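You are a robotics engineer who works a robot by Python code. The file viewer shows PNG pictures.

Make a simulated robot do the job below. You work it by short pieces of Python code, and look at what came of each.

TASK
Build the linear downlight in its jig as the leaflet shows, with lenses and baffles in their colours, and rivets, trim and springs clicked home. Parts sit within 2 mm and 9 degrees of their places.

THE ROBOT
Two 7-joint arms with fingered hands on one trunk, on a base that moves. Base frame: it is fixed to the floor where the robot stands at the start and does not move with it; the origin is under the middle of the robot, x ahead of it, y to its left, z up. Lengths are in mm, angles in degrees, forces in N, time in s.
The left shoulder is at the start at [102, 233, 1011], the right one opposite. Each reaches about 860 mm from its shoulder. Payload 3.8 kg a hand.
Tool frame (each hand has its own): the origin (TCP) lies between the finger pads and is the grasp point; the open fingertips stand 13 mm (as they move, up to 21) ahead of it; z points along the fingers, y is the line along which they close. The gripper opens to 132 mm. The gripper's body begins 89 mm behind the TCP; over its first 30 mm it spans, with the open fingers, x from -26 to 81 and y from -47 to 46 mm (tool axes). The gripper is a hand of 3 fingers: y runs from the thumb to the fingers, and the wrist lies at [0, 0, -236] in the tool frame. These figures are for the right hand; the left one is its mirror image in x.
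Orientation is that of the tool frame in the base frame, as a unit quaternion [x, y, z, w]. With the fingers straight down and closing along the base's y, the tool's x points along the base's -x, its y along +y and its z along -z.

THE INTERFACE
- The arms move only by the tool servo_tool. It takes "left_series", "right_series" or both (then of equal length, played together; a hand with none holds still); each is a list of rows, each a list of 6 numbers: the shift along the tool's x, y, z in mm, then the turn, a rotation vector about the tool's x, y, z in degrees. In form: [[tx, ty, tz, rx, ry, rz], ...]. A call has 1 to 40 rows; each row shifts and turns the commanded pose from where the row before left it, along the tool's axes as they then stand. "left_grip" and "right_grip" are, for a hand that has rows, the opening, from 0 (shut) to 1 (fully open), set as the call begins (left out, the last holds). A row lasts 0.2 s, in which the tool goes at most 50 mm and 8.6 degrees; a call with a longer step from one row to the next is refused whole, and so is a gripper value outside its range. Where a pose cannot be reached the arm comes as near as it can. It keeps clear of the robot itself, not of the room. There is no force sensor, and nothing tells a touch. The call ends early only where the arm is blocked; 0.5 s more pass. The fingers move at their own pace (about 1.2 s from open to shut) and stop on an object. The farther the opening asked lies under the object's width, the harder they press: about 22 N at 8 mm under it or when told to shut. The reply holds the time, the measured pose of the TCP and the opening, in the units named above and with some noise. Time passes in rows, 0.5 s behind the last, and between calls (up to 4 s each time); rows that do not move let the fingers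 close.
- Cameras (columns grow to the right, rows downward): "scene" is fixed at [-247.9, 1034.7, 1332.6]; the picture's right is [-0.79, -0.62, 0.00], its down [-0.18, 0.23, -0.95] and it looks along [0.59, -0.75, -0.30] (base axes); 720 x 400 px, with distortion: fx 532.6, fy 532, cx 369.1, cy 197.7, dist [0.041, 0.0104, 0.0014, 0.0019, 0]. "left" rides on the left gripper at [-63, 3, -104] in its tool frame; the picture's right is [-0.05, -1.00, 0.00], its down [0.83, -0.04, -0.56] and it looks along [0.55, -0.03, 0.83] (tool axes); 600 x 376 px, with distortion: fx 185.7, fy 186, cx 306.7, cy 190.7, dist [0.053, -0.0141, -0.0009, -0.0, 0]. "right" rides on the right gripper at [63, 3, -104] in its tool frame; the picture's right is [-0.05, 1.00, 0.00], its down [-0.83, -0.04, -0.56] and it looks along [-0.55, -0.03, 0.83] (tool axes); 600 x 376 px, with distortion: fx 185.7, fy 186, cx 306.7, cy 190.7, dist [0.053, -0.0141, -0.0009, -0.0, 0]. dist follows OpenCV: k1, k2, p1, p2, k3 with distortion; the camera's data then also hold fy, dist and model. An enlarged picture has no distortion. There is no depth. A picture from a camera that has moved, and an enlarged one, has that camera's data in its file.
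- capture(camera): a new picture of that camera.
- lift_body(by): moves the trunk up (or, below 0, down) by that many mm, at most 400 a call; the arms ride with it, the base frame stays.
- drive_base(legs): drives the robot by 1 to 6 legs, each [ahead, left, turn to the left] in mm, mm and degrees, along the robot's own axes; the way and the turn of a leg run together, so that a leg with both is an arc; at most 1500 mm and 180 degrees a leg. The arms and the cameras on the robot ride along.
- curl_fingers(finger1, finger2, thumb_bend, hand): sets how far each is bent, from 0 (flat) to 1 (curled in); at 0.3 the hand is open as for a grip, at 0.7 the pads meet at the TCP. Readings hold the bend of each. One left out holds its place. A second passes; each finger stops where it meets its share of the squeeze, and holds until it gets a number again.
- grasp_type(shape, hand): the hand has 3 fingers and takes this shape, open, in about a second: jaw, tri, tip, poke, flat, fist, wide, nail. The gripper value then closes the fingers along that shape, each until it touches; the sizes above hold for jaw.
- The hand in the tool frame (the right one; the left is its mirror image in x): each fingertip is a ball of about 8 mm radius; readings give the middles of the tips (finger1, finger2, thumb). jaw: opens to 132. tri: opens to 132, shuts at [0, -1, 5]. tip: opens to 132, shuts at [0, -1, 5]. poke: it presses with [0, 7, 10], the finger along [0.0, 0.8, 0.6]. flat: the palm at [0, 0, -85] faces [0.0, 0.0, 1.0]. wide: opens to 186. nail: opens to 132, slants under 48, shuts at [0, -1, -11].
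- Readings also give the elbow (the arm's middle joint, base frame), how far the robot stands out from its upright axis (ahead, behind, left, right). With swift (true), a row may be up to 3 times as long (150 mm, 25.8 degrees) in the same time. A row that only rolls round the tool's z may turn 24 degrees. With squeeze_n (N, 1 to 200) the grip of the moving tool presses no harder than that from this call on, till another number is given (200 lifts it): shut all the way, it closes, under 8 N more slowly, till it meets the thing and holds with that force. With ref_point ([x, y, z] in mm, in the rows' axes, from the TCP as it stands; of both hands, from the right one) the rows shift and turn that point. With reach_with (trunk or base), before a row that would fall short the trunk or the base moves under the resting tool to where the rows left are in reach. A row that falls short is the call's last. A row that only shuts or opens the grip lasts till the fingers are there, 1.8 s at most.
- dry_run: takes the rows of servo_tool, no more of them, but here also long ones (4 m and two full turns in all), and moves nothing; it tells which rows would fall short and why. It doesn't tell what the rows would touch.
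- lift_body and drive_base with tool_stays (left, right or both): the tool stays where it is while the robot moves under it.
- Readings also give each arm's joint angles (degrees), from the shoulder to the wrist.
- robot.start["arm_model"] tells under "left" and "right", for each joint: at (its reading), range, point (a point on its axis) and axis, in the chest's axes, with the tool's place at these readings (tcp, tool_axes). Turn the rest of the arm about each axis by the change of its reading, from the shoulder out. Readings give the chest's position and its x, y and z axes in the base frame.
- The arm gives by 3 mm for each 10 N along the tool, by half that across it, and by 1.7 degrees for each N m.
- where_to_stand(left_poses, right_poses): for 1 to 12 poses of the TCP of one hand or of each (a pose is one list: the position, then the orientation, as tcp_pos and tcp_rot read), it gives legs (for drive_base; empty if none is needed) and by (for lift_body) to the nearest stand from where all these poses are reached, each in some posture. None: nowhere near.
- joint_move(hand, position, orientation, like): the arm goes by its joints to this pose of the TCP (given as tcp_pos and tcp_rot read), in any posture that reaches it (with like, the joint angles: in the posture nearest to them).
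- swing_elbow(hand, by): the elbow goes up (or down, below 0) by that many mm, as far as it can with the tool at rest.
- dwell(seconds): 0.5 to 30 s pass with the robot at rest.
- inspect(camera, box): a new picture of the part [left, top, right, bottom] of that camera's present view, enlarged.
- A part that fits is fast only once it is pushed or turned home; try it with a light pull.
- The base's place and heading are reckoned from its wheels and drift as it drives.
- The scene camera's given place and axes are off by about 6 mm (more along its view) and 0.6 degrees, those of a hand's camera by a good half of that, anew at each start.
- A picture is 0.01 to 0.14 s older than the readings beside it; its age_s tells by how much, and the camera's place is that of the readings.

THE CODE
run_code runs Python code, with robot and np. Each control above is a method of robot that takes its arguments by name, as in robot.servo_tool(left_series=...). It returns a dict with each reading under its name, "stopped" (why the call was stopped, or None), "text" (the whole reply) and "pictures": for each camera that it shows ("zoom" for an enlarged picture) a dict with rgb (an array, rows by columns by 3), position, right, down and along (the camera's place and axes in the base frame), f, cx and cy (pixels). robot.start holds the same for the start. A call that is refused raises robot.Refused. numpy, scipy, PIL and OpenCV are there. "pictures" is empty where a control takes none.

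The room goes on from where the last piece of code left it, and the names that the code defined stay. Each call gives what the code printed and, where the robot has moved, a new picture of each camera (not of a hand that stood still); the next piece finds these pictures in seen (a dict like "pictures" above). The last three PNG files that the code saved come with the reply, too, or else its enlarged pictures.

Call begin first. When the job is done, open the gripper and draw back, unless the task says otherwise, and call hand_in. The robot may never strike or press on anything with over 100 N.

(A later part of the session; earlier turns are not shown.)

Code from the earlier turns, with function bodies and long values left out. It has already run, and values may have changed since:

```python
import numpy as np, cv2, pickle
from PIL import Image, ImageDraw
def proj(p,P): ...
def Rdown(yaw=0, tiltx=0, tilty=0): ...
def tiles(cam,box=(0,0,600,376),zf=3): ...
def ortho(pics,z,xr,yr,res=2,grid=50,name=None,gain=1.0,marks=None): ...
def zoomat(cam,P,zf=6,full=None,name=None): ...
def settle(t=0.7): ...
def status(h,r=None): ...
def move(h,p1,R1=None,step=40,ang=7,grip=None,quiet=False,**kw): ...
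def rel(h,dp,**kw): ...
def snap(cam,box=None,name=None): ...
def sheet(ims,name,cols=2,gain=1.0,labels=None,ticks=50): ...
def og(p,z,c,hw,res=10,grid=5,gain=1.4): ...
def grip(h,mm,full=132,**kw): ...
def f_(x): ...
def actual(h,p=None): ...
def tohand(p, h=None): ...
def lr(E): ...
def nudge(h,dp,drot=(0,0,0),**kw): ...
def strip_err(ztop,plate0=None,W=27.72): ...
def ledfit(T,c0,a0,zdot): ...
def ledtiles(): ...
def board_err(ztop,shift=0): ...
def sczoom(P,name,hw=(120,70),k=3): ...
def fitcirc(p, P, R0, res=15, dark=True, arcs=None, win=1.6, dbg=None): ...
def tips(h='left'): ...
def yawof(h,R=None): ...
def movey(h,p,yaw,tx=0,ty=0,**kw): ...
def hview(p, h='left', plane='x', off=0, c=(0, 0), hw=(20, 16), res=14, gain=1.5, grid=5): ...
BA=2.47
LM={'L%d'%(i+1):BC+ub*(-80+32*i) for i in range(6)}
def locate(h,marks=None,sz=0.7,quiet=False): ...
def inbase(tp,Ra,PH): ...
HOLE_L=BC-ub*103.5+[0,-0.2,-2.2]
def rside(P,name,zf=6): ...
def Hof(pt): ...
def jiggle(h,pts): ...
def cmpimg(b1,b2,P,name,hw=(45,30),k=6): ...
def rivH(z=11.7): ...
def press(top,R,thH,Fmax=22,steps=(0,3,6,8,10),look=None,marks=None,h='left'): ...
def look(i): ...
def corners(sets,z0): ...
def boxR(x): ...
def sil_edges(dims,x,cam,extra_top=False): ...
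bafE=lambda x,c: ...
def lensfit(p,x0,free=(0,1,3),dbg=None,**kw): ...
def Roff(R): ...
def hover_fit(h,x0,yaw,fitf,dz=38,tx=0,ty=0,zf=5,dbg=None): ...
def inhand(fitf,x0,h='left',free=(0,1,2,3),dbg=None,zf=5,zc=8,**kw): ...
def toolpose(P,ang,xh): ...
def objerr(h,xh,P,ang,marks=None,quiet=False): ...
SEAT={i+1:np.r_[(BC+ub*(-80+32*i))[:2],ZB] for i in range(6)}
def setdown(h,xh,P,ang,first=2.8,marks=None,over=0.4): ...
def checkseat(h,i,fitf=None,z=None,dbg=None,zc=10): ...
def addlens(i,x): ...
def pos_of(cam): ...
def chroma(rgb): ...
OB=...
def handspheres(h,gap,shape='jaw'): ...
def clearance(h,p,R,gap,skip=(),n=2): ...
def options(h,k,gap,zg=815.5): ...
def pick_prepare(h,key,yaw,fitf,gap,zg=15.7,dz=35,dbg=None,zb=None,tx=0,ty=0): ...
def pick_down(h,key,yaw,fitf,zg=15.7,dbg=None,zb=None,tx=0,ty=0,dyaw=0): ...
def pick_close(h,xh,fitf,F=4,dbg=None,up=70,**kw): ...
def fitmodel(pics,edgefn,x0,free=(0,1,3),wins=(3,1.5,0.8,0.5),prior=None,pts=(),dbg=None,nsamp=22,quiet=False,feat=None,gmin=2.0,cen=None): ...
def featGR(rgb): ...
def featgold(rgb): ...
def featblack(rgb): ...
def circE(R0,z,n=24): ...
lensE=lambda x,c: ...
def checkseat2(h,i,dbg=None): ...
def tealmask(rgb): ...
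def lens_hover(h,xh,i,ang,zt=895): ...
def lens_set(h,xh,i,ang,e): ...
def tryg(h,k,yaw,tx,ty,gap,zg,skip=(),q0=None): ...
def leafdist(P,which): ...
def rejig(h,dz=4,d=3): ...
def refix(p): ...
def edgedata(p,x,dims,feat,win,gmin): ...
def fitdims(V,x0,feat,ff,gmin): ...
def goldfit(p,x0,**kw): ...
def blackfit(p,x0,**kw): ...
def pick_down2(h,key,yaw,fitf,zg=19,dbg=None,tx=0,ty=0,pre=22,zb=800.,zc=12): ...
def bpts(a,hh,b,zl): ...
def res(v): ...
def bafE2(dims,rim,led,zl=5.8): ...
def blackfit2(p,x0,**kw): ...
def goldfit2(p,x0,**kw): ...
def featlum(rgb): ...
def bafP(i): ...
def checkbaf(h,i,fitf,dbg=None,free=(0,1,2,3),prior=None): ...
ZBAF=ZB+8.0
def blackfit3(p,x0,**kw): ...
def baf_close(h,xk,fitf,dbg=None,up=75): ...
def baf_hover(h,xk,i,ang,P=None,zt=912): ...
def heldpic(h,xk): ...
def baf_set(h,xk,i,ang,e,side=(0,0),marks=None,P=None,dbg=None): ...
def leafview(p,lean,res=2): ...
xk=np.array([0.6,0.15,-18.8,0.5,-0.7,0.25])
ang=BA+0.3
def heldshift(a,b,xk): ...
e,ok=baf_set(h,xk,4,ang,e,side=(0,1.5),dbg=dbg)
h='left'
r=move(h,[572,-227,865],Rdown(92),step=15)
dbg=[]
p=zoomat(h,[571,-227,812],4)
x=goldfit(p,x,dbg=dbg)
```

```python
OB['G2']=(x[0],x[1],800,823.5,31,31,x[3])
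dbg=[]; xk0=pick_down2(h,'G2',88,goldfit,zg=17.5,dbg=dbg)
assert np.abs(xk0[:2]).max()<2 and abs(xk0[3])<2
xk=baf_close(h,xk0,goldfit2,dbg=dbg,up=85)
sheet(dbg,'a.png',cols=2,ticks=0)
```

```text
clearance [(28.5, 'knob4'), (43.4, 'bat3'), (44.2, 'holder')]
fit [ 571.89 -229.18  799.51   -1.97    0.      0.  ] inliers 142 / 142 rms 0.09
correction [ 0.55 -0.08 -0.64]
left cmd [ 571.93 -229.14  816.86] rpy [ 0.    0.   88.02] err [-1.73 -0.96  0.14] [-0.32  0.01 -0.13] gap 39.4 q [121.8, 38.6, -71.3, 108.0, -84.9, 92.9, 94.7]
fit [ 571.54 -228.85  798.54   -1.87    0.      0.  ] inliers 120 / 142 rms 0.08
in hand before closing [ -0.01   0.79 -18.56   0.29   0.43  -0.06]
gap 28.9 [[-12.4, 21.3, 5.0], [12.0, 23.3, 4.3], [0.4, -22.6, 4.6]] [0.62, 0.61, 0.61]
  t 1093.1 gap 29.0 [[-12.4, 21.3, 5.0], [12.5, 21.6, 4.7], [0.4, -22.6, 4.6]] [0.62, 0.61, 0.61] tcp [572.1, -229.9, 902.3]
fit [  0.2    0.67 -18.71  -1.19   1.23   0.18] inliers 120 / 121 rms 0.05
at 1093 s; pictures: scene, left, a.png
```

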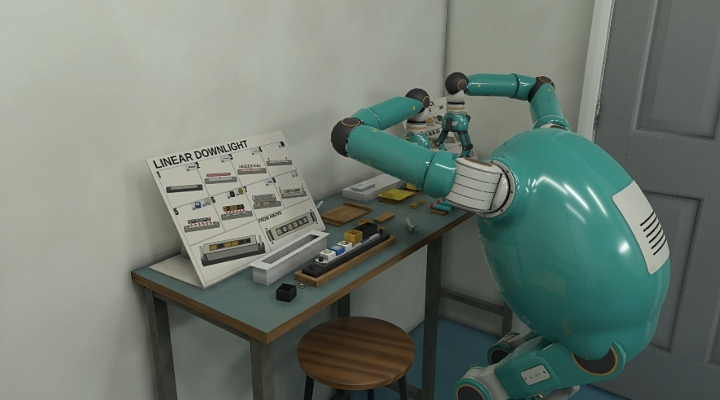

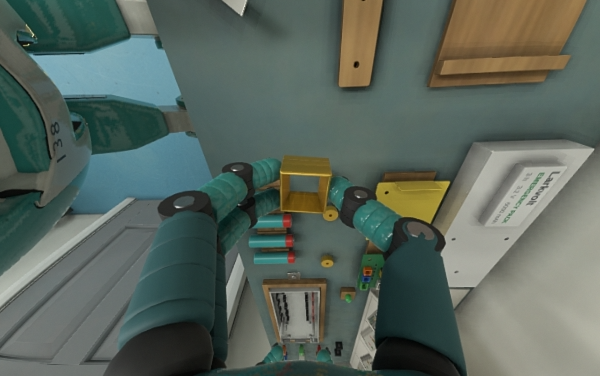

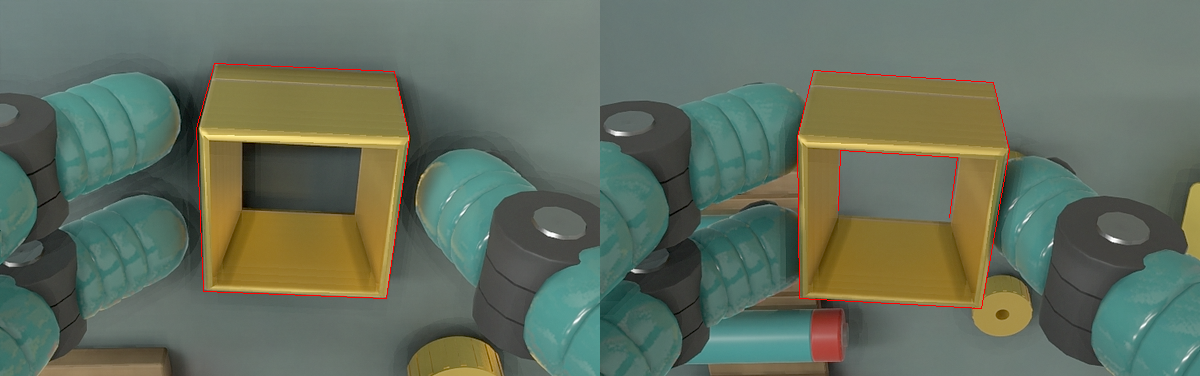

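```python
OB.pop('G2')
def goldfit2(p,x0,**kw): return fitmodel2(p,bafE2((31.1,31.1,23.4),14.05,10.48),x0,feat=featgold,gmin=0.5,cen=[0,0,12],wins=(2,1.2,0.8,0.6,0.6),**kw)
xk=inhand(goldfit2,xk,h=h,free=(0,1,2,3,4,5),zf=4,zc=12,prior=[2,1,1,3,2,2])
P=bafP(3); ang=BA+0.1
r=move(h,[565,60,915],Rdown(92),step=40,quiet=True); assert not r['stopped']
e,er=baf_hover(h,xk,3,ang)
assert np.abs(e[:2]).max()<3.5
dbg=[]; e,ok=baf_set(h,xk,3,ang,e,side=(0,1.5),dbg=dbg); print(ok); tips(h)
if dbg: sheet(dbg,'a.png',cols=2,ticks=0)
```

```text
fit [  0.13   1.15 -17.92  -1.36   1.82   0.44] inliers 118 / 119 rms 0.07
left cmd [510.44 154.7  890.7 ] rpy [-0.4   1.83 93.93] err [-0.54  0.4  -0.1 ] [-0.22  0.21  0.04] gap 29.0 q [105.0, 119.5, -57.2, 131.4, -63.7, 89.1, 45.6]
locate left ['D1'] shift [-0.48 -0.59  0.  ] res 0.0 true-cmd [-0.66 -0.54 -0.05]
  object - target [-0.75 -0.58 29.95] rot [-0.14  0.3  -0.07]
  object - target [ 0.26  2.06 27.08] rot [-0.19  0.2  -0.05]
  object - target [-0.17  1.57 13.06] rot [-0.12  0.17  0.03]
   held shift (0.0, 0.9)
  object - target [0.09 0.32 9.05] rot [-0.09  0.21 -0.01]
   held shift (0.0, 0.92)
  object - target [0.13 0.24 7.54] rot [-0.11  0.23 -0.09]
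   held shift (0.0, 0.86)
  object - target [0.37 0.12 3.62] rot [-0.24  0.22  0.03]
   held shift (0.0, 0.91)
  object - target [-0.38 -0.39 -0.58] rot [-0.29  0.31 -0.05]
   held shift (0.15384615384615385, 0.73)
True
  t 1106.2 gap 29.0 [[-11.8, 20.9, 5.0], [12.5, 21.6, 4.7], [0.4, -22.6, 4.6]] [0.62, 0.62, 0.61] tcp [510.4, 153.4, 861.0]
at 1106 s; pictures: scene, left, a.png
```

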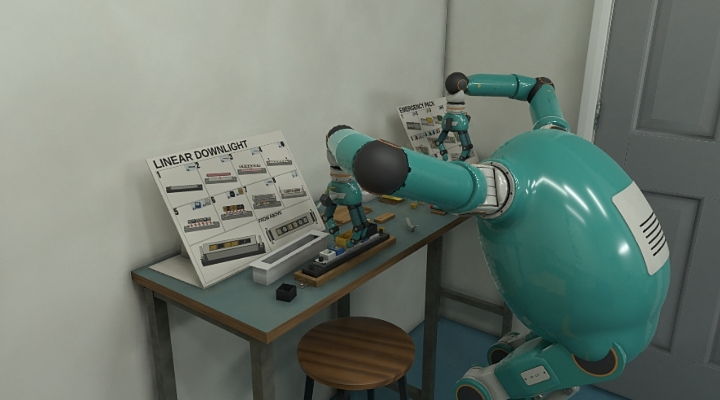

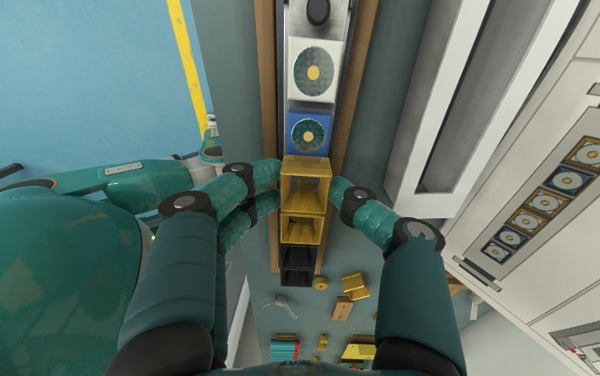

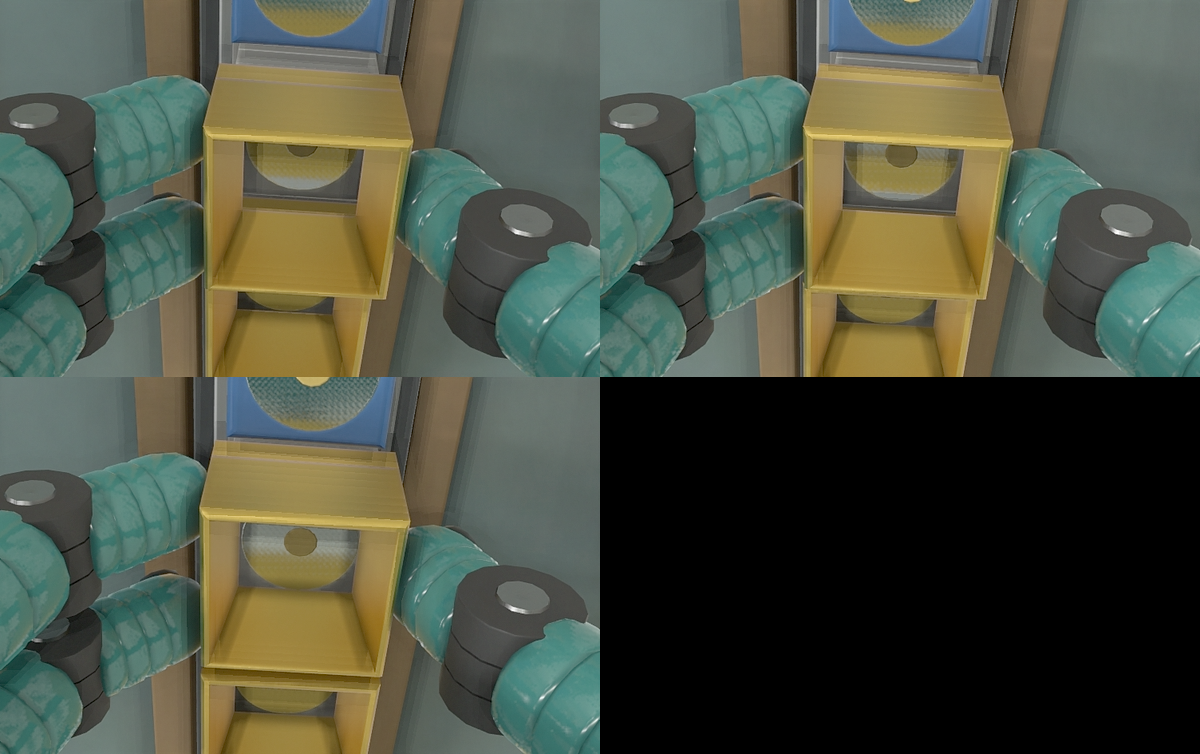

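```python
nudge(h,[0.1,0.1,-0.4]); grip(h,39); settle(0.5); rel(h,[0,0,30],step=6,quiet=True); settle(0.5)
dbg=[]; x=checkbaf(h,3,goldfit2,dbg=dbg)
rel(h,[0,0,25],step=15,quiet=True)
r=movey(h,[492,365,905],108.9,step=35); assert not r['stopped']
sczoom([512,140,855],'b.png',hw=(150,90),k=3);
r=move(h,[491,365,865],step=15); assert not r['stopped']; settle(0.5)
p=zoomat(h,[491,365,812],4.5); x=blackfit(p,[490.8,365.4,800,19],dbg=dbg); OB['K1']=(x[0],x[1],800,823.5,31,31,x[3]); sheet(dbg,'a.png',cols=2,ticks=0)
```

```text
gap 37.9 [[-12.7, 27.8, 4.2], [12.1, 26.7, 4.8], [0.6, -28.4, 4.5]] [0.58, 0.59, 0.59]
fit [510.41 155.69 843.36   2.87   0.     0.  ] inliers 96 / 122 rms 0.08
baffle 3 offset [-0.1   0.6   0.61] yaw 0.40 tilt [0. 0.]
left cmd [492. 365. 905.] rpy [  0.    0.  108.9] err [ 0.7  0.1 -1.8] [-0.07 -0.09 -0.1 ] gap 38.6 q [102.1, 133.8, -71.0, 103.9, -66.6, 90.1, 16.7]
left cmd [491. 365. 865.] rpy [  0.    0.  108.9] err [ 1.7 -0.  -0.3] [ 0.09 -0.07 -0.1 ] gap 38.6 q [103.2, 133.5, -78.6, 107.0, -69.0, 83.2, 17.3]
fit [488.99 364.74 800.    19.06   0.     0.  ] inliers 131 / 138 rms 0.10
at 1114 s; pictures: scene, left, b.png, a.png
```

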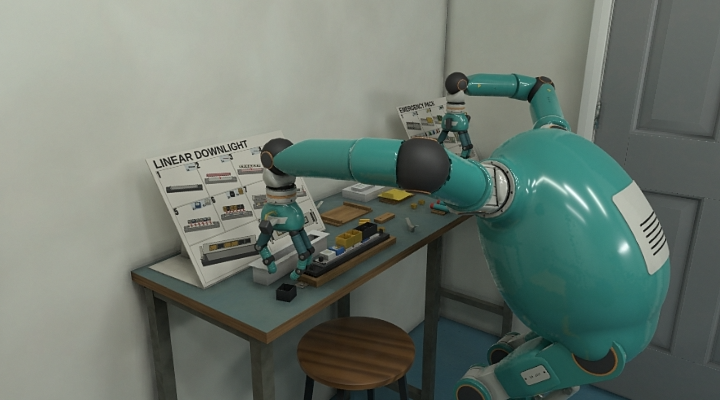

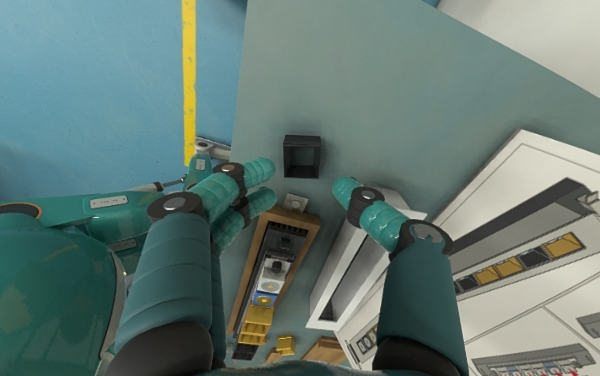

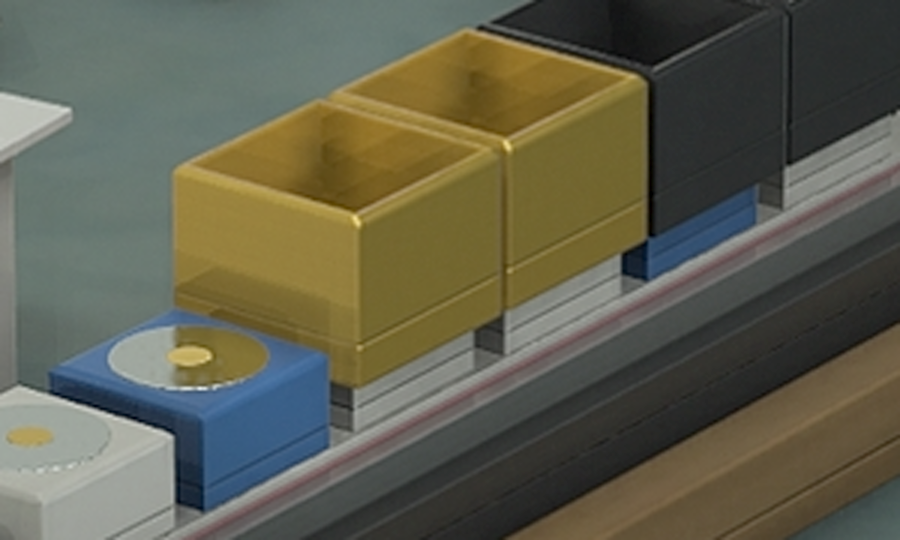

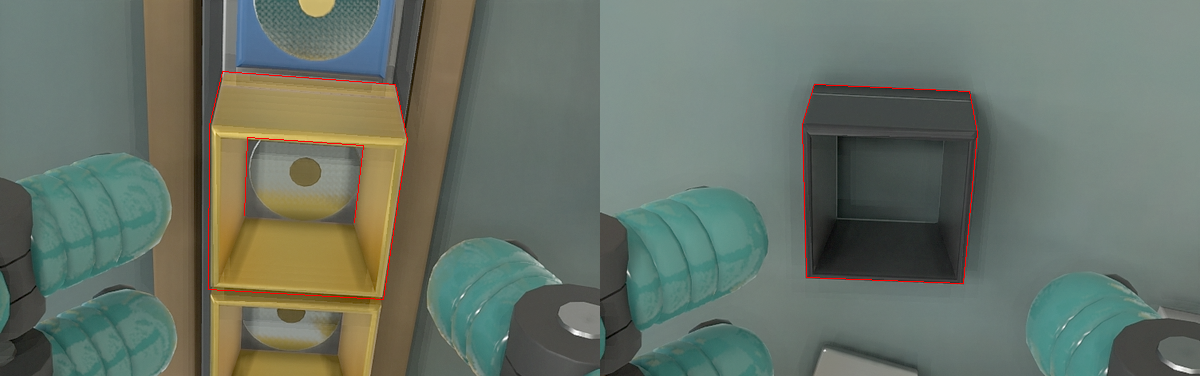

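```python
dbg=[]; xk0=pick_down2(h,'K1',109,blackfit,zg=17.5,dbg=dbg)
assert np.abs(xk0[:2]).max()<2 and abs(xk0[3])<2
xk=baf_close(h,xk0,blackfit,dbg=None,up=45)
xk=inhand(blackfit3,[0.3,xk0[1],xk0[2],-0.5,1,0],h=h,free=(0,1,2,3,4,5),dbg=dbg,zf=4,zc=12,prior=[2,1,1,3,2,2])
sheet(dbg,'a.png',cols=2,ticks=0)
```

```text
clearance [(19.3, 'trimflange'), (28.1, 'trimbody'), (41.4, 'jig')]
fit [488.93 365.42 800.3   19.21   0.     0.  ] inliers 137 / 138 rms 0.11
correction [-0.53  0.65  0.62]
left cmd [488.17 365.29 818.12] rpy [  0.     0.   109.06] err [ 0.83 -0.09 -1.12] [-0.07 -0.09 -0.41] gap 38.6 q [100.3, 132.9, -84.5, 109.5, -70.6, 74.2, 17.5]
fit [489.48 365.55 800.45  19.03   0.     0.  ] inliers 104 / 132 rms 0.09
in hand before closing [  1.16   0.15 -17.44   0.38   0.21   0.11]
gap 28.3 [[-12.0, 22.6, 5.3], [12.8, 22.0, 4.7], [-0.4, -23.2, 4.0]] [0.61, 0.61, 0.62]
  t 1121.9 gap 27.7 [[-12.0, 22.6, 5.3], [12.8, 22.0, 4.7], [-0.4, -23.2, 4.0]] [0.61, 0.61, 0.62] tcp [490.4, 366.3, 862.6]
fit [ -0.07   0.58 -17.6   -0.36   3.39   0.57] inliers 70 / 75 rms 0.06
fit [ -0.01   0.66 -17.28  -0.32   2.54   0.04] inliers 112 / 112 rms 0.08
at 1122 s; pictures: scene, left, a.png
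```

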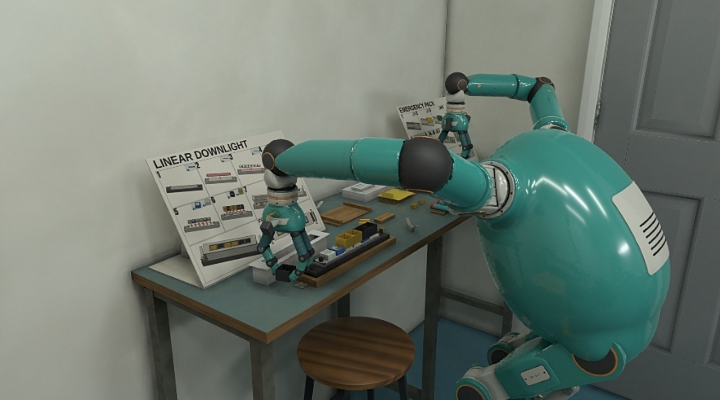

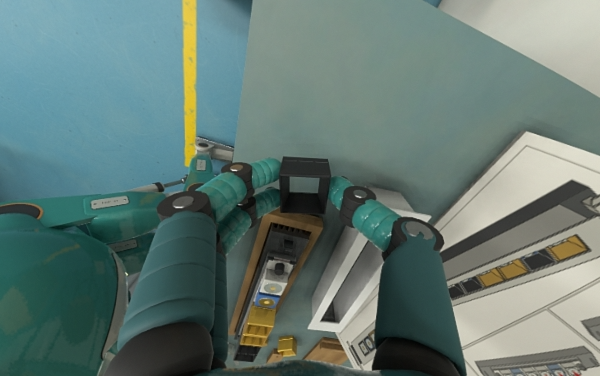

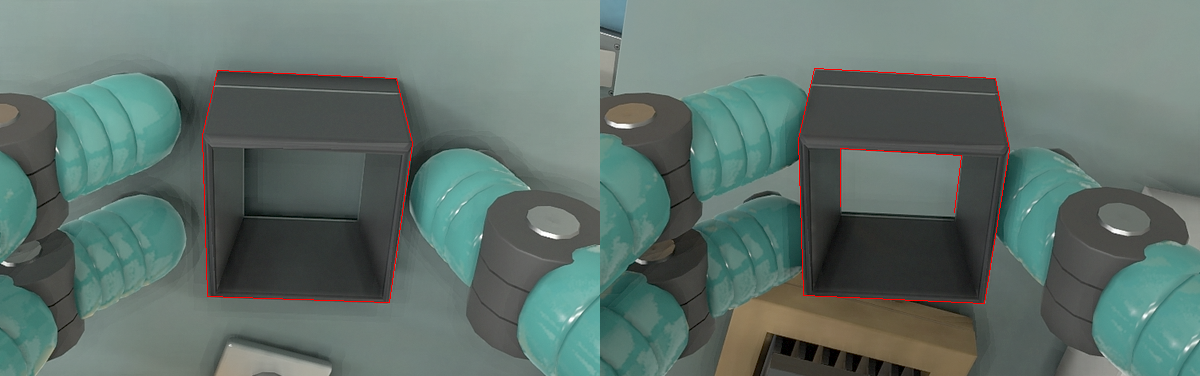

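```python
OB.pop('K1')
P=np.r_[SEAT[2][:2]+[-0.15,0.15],ZBAF]; ang=BA+0.1
e,er=baf_hover(h,xk,2,ang,P=P)
assert np.abs(e[:2]).max()<3.5
dbg=[]; e,ok=baf_set(h,xk,2,ang,e,side=(0,1.8),dbg=dbg,P=P); print(ok); tips(h)
if dbg: sheet(dbg,'a.png',cols=2,ticks=0)
```

```text
left cmd [508.98 187.31 890.04] rpy [-0.02  2.54 92.89] err [0.12 0.89 0.96] [-0.06  0.24 -0.46] gap 27.7 q [106.2, 123.8, -62.1, 128.2, -63.8, 88.4, 36.1]
locate left ['D1'] shift [-0.54 -0.39  0.01] res 0.0 true-cmd [-0.41 -0.24  0.22]
  object - target [-0.41 -0.26 30.22] rot [-0.06 -0.02 -0.35]
  object - target [-0.03  1.75 26.93] rot [-0.01  0.07 -0.32]
  object - target [ 0.19  1.35 12.82] rot [ 0.04  0.1  -0.21]
   held shift (0.0, 0.92)
  object - target [-0.2   0.41  9.67] rot [ 0.01 -0.   -0.36]
   held shift (0.15384615384615385, 0.88)
  object - target [-0.21  0.39  7.16] rot [ 0.04  0.01 -0.37]
   held shift (0.3076923076923077, 0.85)
  object - target [ 0.2  -0.46  2.62] rot [ 0.07 -0.03 -0.4 ]
   held shift (0.0, 0.9)
  object - target [-0.34  1.04  1.9 ] rot [ 0.05  0.01 -0.25]
   held shift (0.6153846153846154, 0.82)
True
  t 1134.3 gap 28.2 [[-12.3, 22.4, 4.8], [12.8, 22.0, 4.7], [-0.4, -23.2, 4.0]] [0.62, 0.62, 0.61] tcp [509.2, 188.7, 860.0]
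at 1134 s; pictures: scene, left, a.png
```

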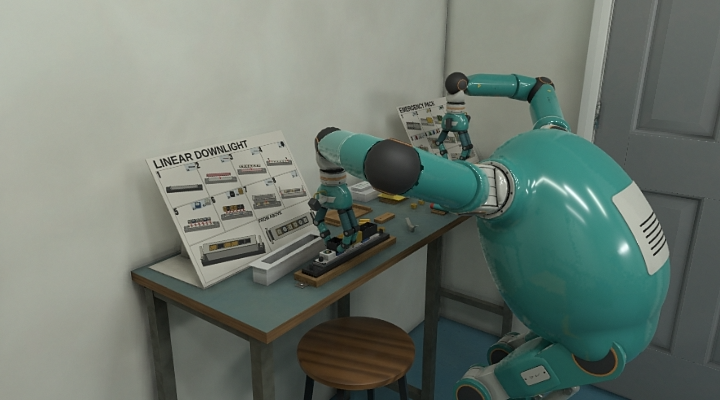

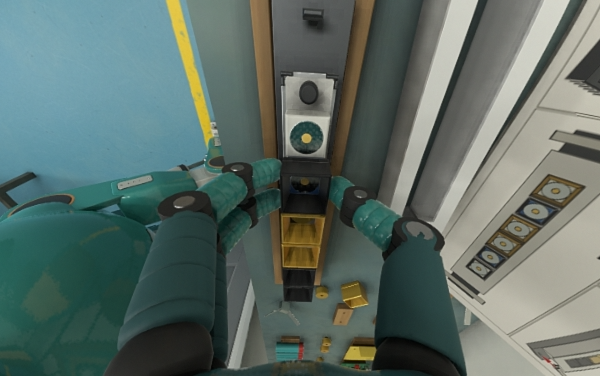

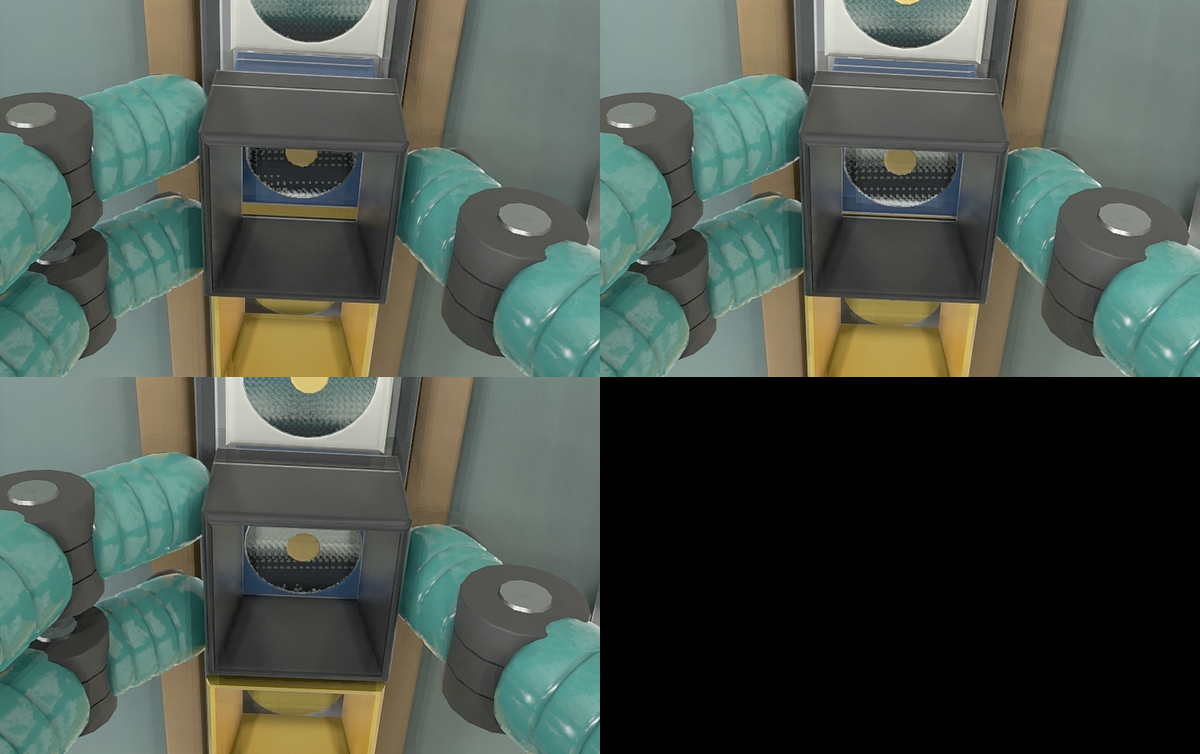

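```python
grip(h,39); settle(0.5); rel(h,[0,0,30],step=6,quiet=True); settle(0.5)
dbg=[]; tp,Ra,s=locate(h); p=zoomat(h,np.r_[SEAT[2][:2],860],3.5); dbg.append((255*(p['rgb']/255.)**(1/1.5)).astype(np.uint8))
rel(h,[0,0,25],step=15,quiet=True)
r=move(h,[590,40,915],Rdown(60),step=35,quiet=True); assert not r['stopped']
r=movey(h,[612,-47,900],36.7,step=35); assert not r['stopped']
sczoom([512,170,855],'b.png',hw=(150,90),k=3);
r=move(h,[612,-47,865],step=15); assert not r['stopped']; settle(0.5)
p=zoomat(h,[612,-47,812],4.5); x=goldfit(p,[612.4,-47.1,800,36.7],dbg=dbg); OB['G1']=(x[0],x[1],800,823.5,31,31,x[3]); sheet(dbg,'a.png',cols=2,ticks=0)
```

```text
gap 37.6 [[-12.1, 26.7, 6.2], [11.7, 27.3, 5.0], [-0.2, -29.2, 2.9]] [0.58, 0.58, 0.59]
locate left ['D1', 'D2'] shift [-0.44 -0.22  1.54] res 0.33 true-cmd [-0.53 -0.34  1.55]
left cmd [612. -47. 900.] rpy [ 0.   0.  36.7] err [-0.8 -1.4  0.2] [-0.29  0.15 -0.23] gap 37.5 q [116.4, 67.9, -56.1, 114.2, -75.5, 104.3, 22.5]
left cmd [612. -47. 865.] rpy [ 0.   0.  36.7] err [-1.9 -1.   2.2] [-0.25  0.04 -0.23] gap 37.5 q [114.2, 68.6, -59.2, 116.7, -78.4, 100.1, 22.6]
fit [613.92 -45.61 800.    36.61   0.     0.  ] inliers 116 / 142 rms 0.05
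at 1143 s; pictures: scene, left, b.png, a.png
```

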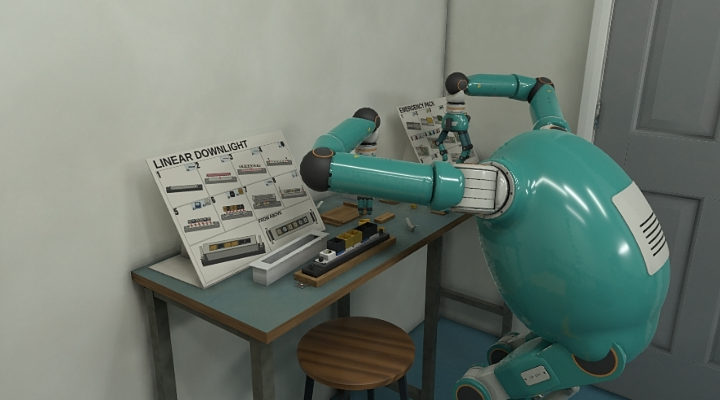

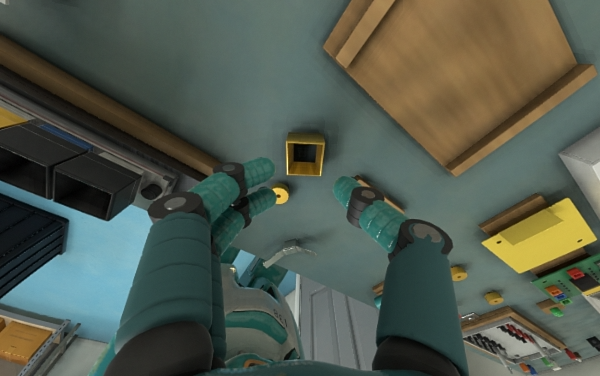

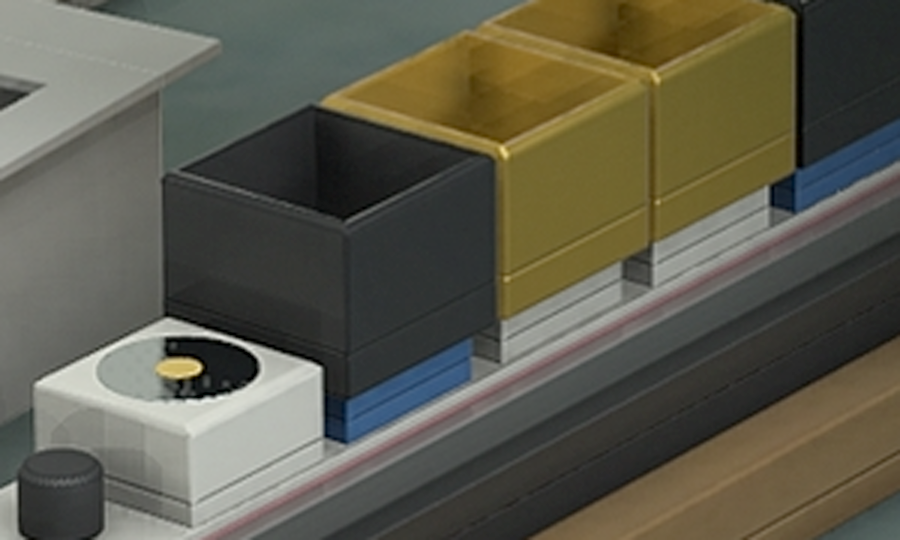

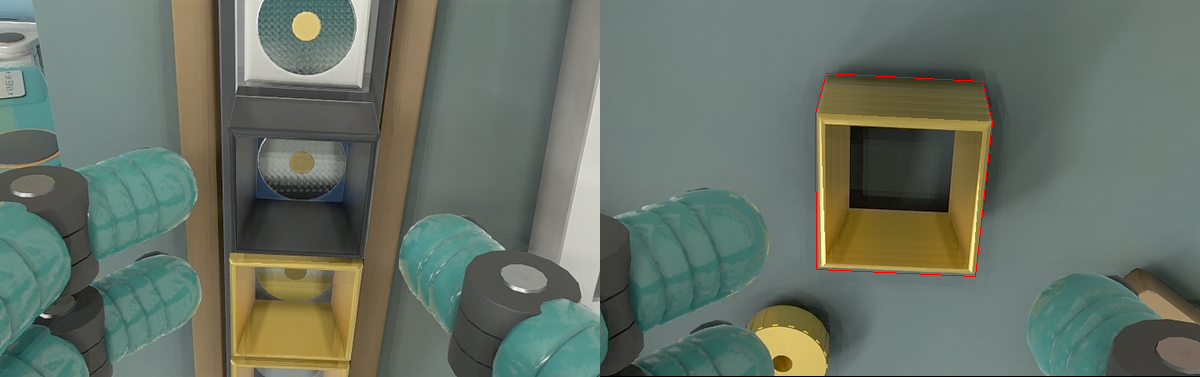

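```python
dbg=[]; xk0=pick_down2(h,'G1',36.7,goldfit2,zg=17.5,dbg=dbg)
assert np.abs(xk0[:2]).max()<2 and abs(xk0[3])<2
xk=baf_close(h,xk0,goldfit2,dbg=dbg,up=85)
OB.pop('G1')
P=np.r_[SEAT[1][:2]+[-0.15,0.1],ZBAF]; ang=BA
r=move(h,[570,80,915],Rdown(80),step=40,quiet=True); assert not r['stopped']
e,er=baf_hover(h,xk,1,ang,P=P+[0,-14,0])
sheet(dbg,'a.png',cols=2,ticks=0); print(HOLE_L)
pr=zoomat(h,np.r_[HOLE_L[:2],842.8],6); Image.fromarray(og(pr,842.8,HOLE_L[:2],(10,10),res=15,grid=0)).save('b.png')
```

```text
clearance [(15.7, 'knob'), (23.0, 'jig'), (29.2, 'holder')]
fit [613.42 -45.77 800.21  36.53   0.     0.  ] inliers 138 / 157 rms 0.05
correction [-0.04  0.19 -0.02]
left cmd [613.7  -45.18 817.48] rpy [ 0.    0.   36.61] err [-1.3  -0.22  0.22] [-0.25  0.04 -0.14] gap 37.5 q [108.7, 68.2, -61.3, 118.2, -84.2, 96.0, 22.1]
fit [613.17 -45.39 799.58  36.87   0.     0.  ] inliers 118 / 149 rms 0.11
in hand before closing [ -0.18  -0.14 -18.04   0.39   0.13   0.13]
gap 28.6 [[-12.1, 22.1, 5.9], [11.8, 21.8, 4.9], [0.0, -22.1, 3.9]] [0.61, 0.61, 0.61]
  t 1151.3 gap 28.2 [[-12.1, 22.1, 5.9], [11.8, 21.8, 4.9], [0.0, -22.1, 3.9]] [0.62, 0.62, 0.61] tcp [613.7, -45.1, 903.4]
fit [  0.19  -0.14 -17.7   -0.79   1.62  -0.35] inliers 124 / 135 rms 0.05
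left cmd [507.49 205.76 890.44] rpy [ 0.37  1.62 93.27] err [ 0.91  0.24 -0.44] [-0.07 -0.09 -0.1 ] gap 28.2 q [108.3, 125.2, -65.5, 126.7, -65.1, 89.3, 33.4]
locate left ['D1', 'D2'] shift [-0.8   0.14  1.43] res 0.35 true-cmd [-0.65  0.16  1.4 ]
  object - target [-0.56  0.13 31.4 ] rot [-0.08 -0.28 -0.13]
[506.74 242.3  834.76]
at 1156 s; pictures: scene, left, a.png, tmp.png, b.png
```

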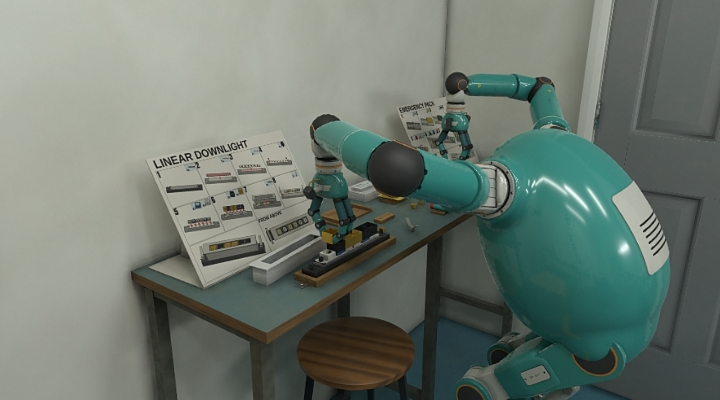

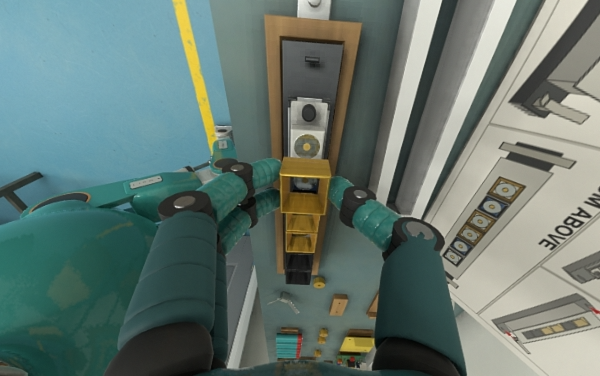

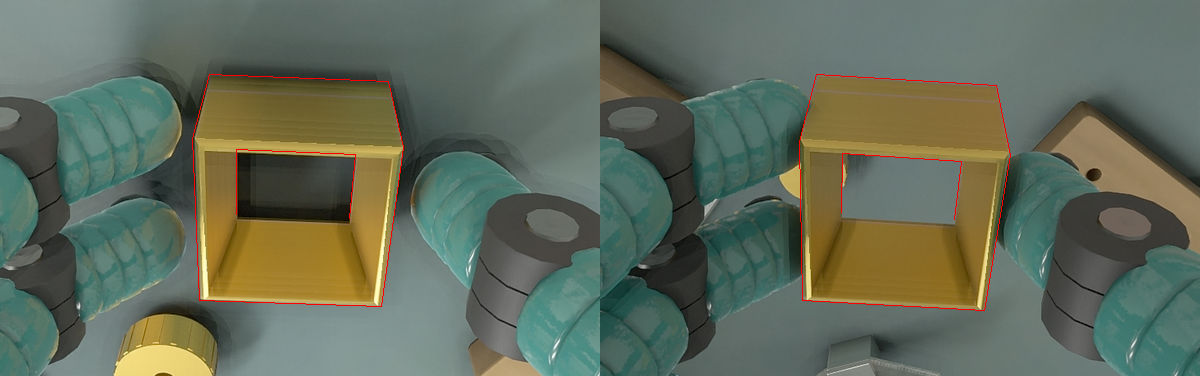

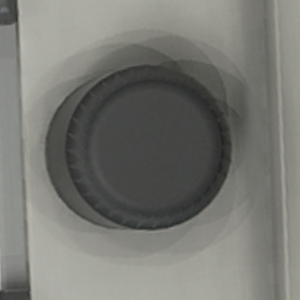

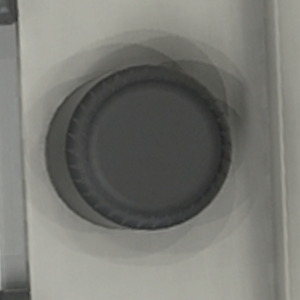

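```python
LM.pop('D2',None)
tp,Ra,s=locate(h,{'D1':LM['D1']})
ARC=np.arange(170,375,5.)
pr=zoomat(h,np.r_[HOLE_L[:2],842.3],6); c,rr,n=fitcirc(pr,np.r_[HOLE_L[:2],842.3],5.5,arcs=ARC); RIV=c+s*[1,1,0]; print(c,rr,n,RIV)
_locate=locate
def locate(h,marks=None,sz=0.7,quiet=False):
    if marks!='rivet': return _locate(h,marks,sz,quiet)
    full=snap(h); pr=zoomat(h,RIV,6,full); c,rr,n=fitcirc(pr,RIV,5.5,arcs=ARC); tp,Ra=actual(h,full); s=(RIV-c) if n>15 else np.zeros(3)
    print('   rivet shift',s,n); return tp+s,Ra,s
nudge(h,[0,15.5,0],step=8); settle(0.5); e,er=objerr(h,xk,P,ang,'rivet')
dbg=[]; e,ok=baf_set(h,xk,1,ang,e,side=(0,1.8),dbg=dbg,P=P,marks='rivet'); print(ok); tips(h)
if dbg: sheet(dbg,'a.png',cols=2,ticks=0)
```

```text
locate left ['D1'] shift [-0.41 -0.38  0.02] res 0.0 true-cmd [-0.26 -0.36 -0.02]
[506.95 242.3  842.3 ] 5.530773455695891 31 [506.54 241.91 842.3 ]
   rivet shift [-0.27 -0.22  0.  ] 36
  object - target [-0.2   1.14 29.97] rot [-0.12 -0.11 -0.12]
   rivet shift [-0.16  0.1   0.  ] 37
  object - target [ 0.09  2.28 27.21] rot [-0.09 -0.16 -0.12]
   rivet shift [-0.51 -0.53  0.  ] 36
  object - target [-0.28  1.28 12.81] rot [-0.12 -0.23 -0.19]
   held shift (0.0, 0.97)
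   rivet shift [ 0.27 -0.57  0.  ] 35
  object - target [ 0.87 -0.06  9.58] rot [-0.13 -0.22 -0.15]
   held shift (0.0, 0.94)
   rivet shift [-0.43 -0.6   0.  ] 34
  object - target [-0.47  0.02  7.32] rot [-0.21 -0.13 -0.19]
   held shift (0.0, 0.95)
   rivet shift [-0.38 -0.44  0.  ] 34
  object - target [-0.39  0.23  3.39] rot [-0.17 -0.17 -0.27]
   held shift (0.15384615384615385, 0.93)
   rivet shift [-0.13 -0.73  0.  ] 34
  object - target [ 0.18 -0.36 -0.23] rot [-0.13 -0.15 -0.21]
   held shift (0.9230769230769231, 0.76)
True
  t 1165.5 gap 28.2 [[-12.1, 22.1, 5.9], [11.8, 21.8, 4.9], [0.0, -22.1, 3.9]] [0.62, 0.62, 0.61] tcp [507.5, 219.6, 861.2]
at 1166 s; pictures: scene, left, a.png
```

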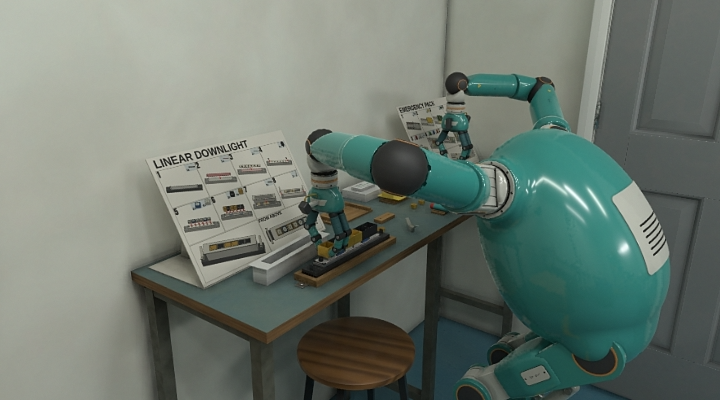

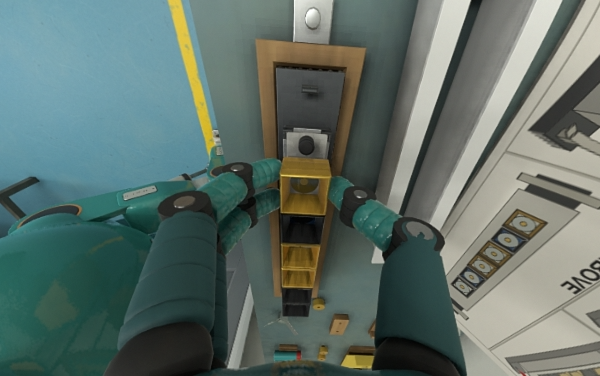

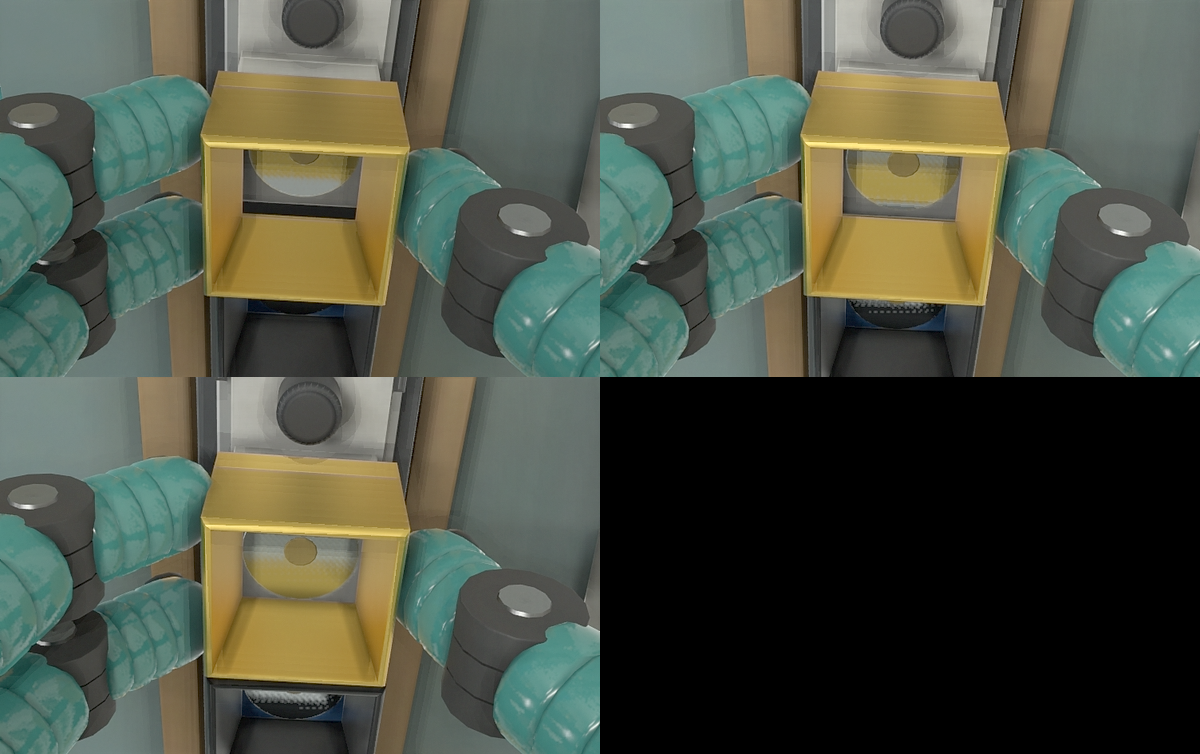

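```python
grip(h,39); settle(0.5); rel(h,[0,0,30],step=6,quiet=True); rel(h,[0,0,30],step=15,quiet=True)
grip(h,132,squeeze_n=200)
r=movey(h,[575,140,925],182,step=30); settle(0.5)
T=tiles('left',box=(100,0,500,200),zf=4)
ortho(T,866,(470,560),(20,260),res=5,grid=0,name='a.png',gain=1.4,marks=[SEAT[i] for i in SEAT])
sczoom([512,140,855],'b.png',hw=(300,160),k=2);
```

```text
gap 37.5 [[-12.4, 27.4, 5.9], [12.3, 27.0, 4.7], [0.5, -28.3, 3.4]] [0.58, 0.58, 0.59]
gap 130.6 [[-12.1, 74.3, 4.9], [11.8, 74.6, 5.6], [-0.5, -73.5, 3.3]] [0.3, 0.3, 0.31]
left cmd [575. 140. 925.] rpy [   0.    0. -178.] err [ 0.6 -1.1  1.4] [-0.46 -0.01 -0.17] gap 130.8 q [106.8, 102.8, -50.9, 117.9, -67.7, 101.7, 138.5]
at 1174 s; pictures: scene, left, a.png, b.png
```

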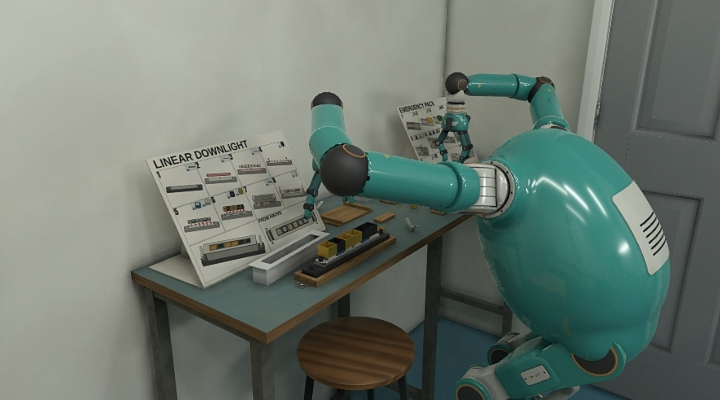

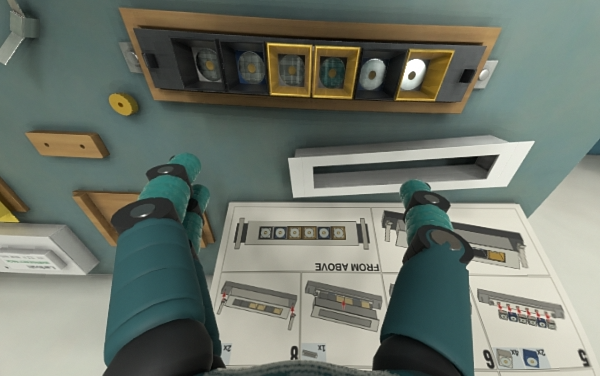

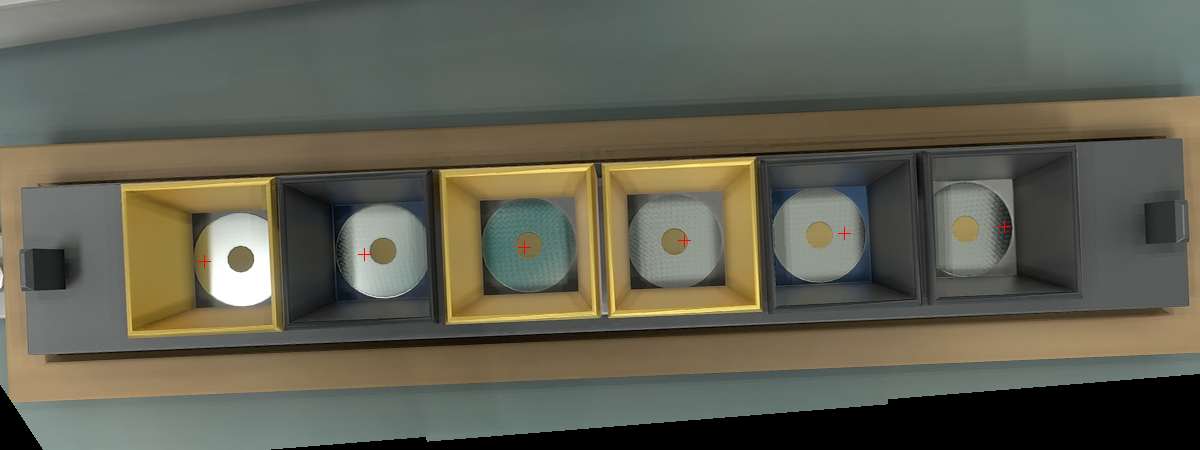

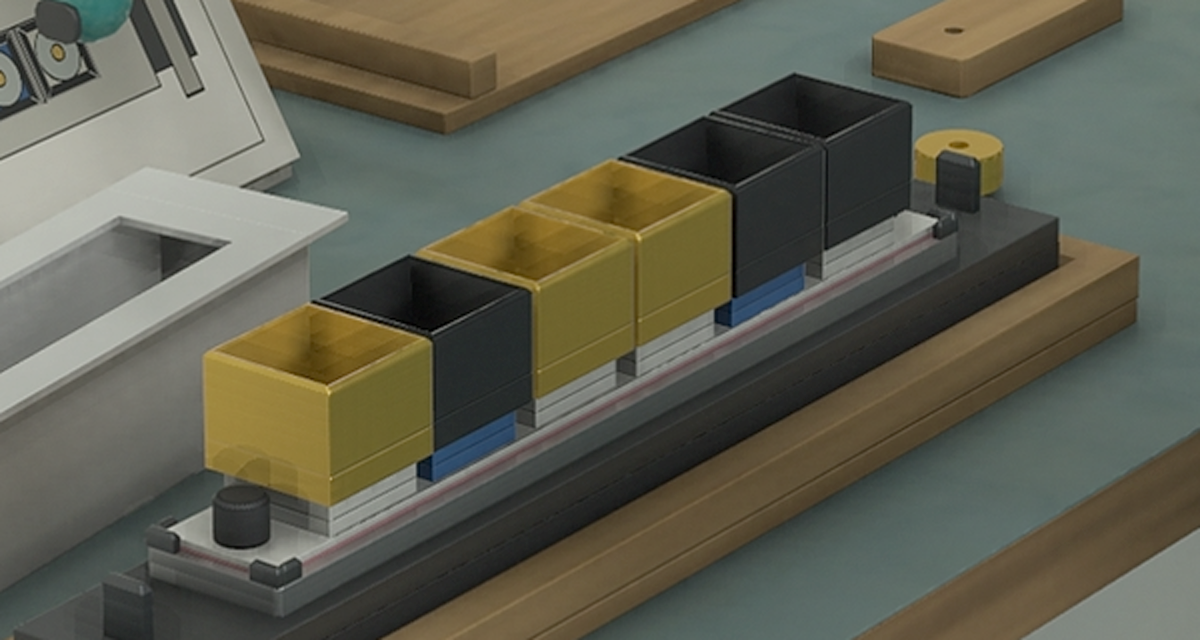

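```python
OB['row']=(511.2,139.1,835,866,31,192,2.47)
for yaw in (98.9,-81.1): tryg('left','trimbody',yaw,0,0,59,827,skip=('trimflange',),q0=[105,110,-60,110,-65,90,yaw-55])
TT1=tiles('left',box=(270,110,550,215),zf=5)
grip(h,60,squeeze_n=200)
r=movey(h,[590,244,925],98.9,step=30,quiet=True); assert not r['stopped']; settle(0.5)
TT2=tiles('left',box=(240,0,380,290),zf=4)
r=movey(h,[590,244,925],-81.1,step=30,quiet=True); assert not r['stopped']
r=move(h,[596,244,885],step=15); settle(0.5)
rejig(h)
TT3=tiles('left',box=(240,0,380,290),zf=4)
ims=[]
for T_ in (TT1,TT2,TT3):
    ortho(T_,842.6,(550,645),(110,380),res=4,grid=10,name='tmp.png',gain=1.1); ims.append(np.array(Image.open('tmp.png')))
sheet(ims,'a.png',ticks=0,cols=1)
```

```text
left trimbody yaw 98.9 0 0 zdir [ 0.  0. -1.] [(3.9, 'row'), (10.1, 'jig'), (13.1, 'plate'), (13.7, 'sink')] ik 0.0 [ 98. 111. -67. 110. -75.  83.  34.]
left trimbody yaw -81.1 0 0 zdir [ 0.  0. -1.] [(7.1, 'row'), (11.6, 'jig'), (18.5, 'sink'), (19.2, 'plate')] ik 0.0 [  98.  111.  -67.  110.  -75.   83. -146.]
gap 52.4 [[-12.5, 34.3, 4.5], [11.9, 32.9, 4.4], [-0.1, -34.9, 3.3]] [0.55, 0.55, 0.54]
left cmd [596. 244. 885.] rpy [  0.    0.  -81.1] err [ 0.7  1.5 -1.2] [-0.1   0.24  0.11] gap 59.5 q [86.9, 110.9, -45.9, 106.0, -71.5, 93.4, -146.7]
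left frame fit [ 1.36 -0.23 -0.34 -0.13  0.34  0.14] n 5 chi 0.7631344439731282
at 1191 s; pictures: scene, left, tmp.png, a.png
```

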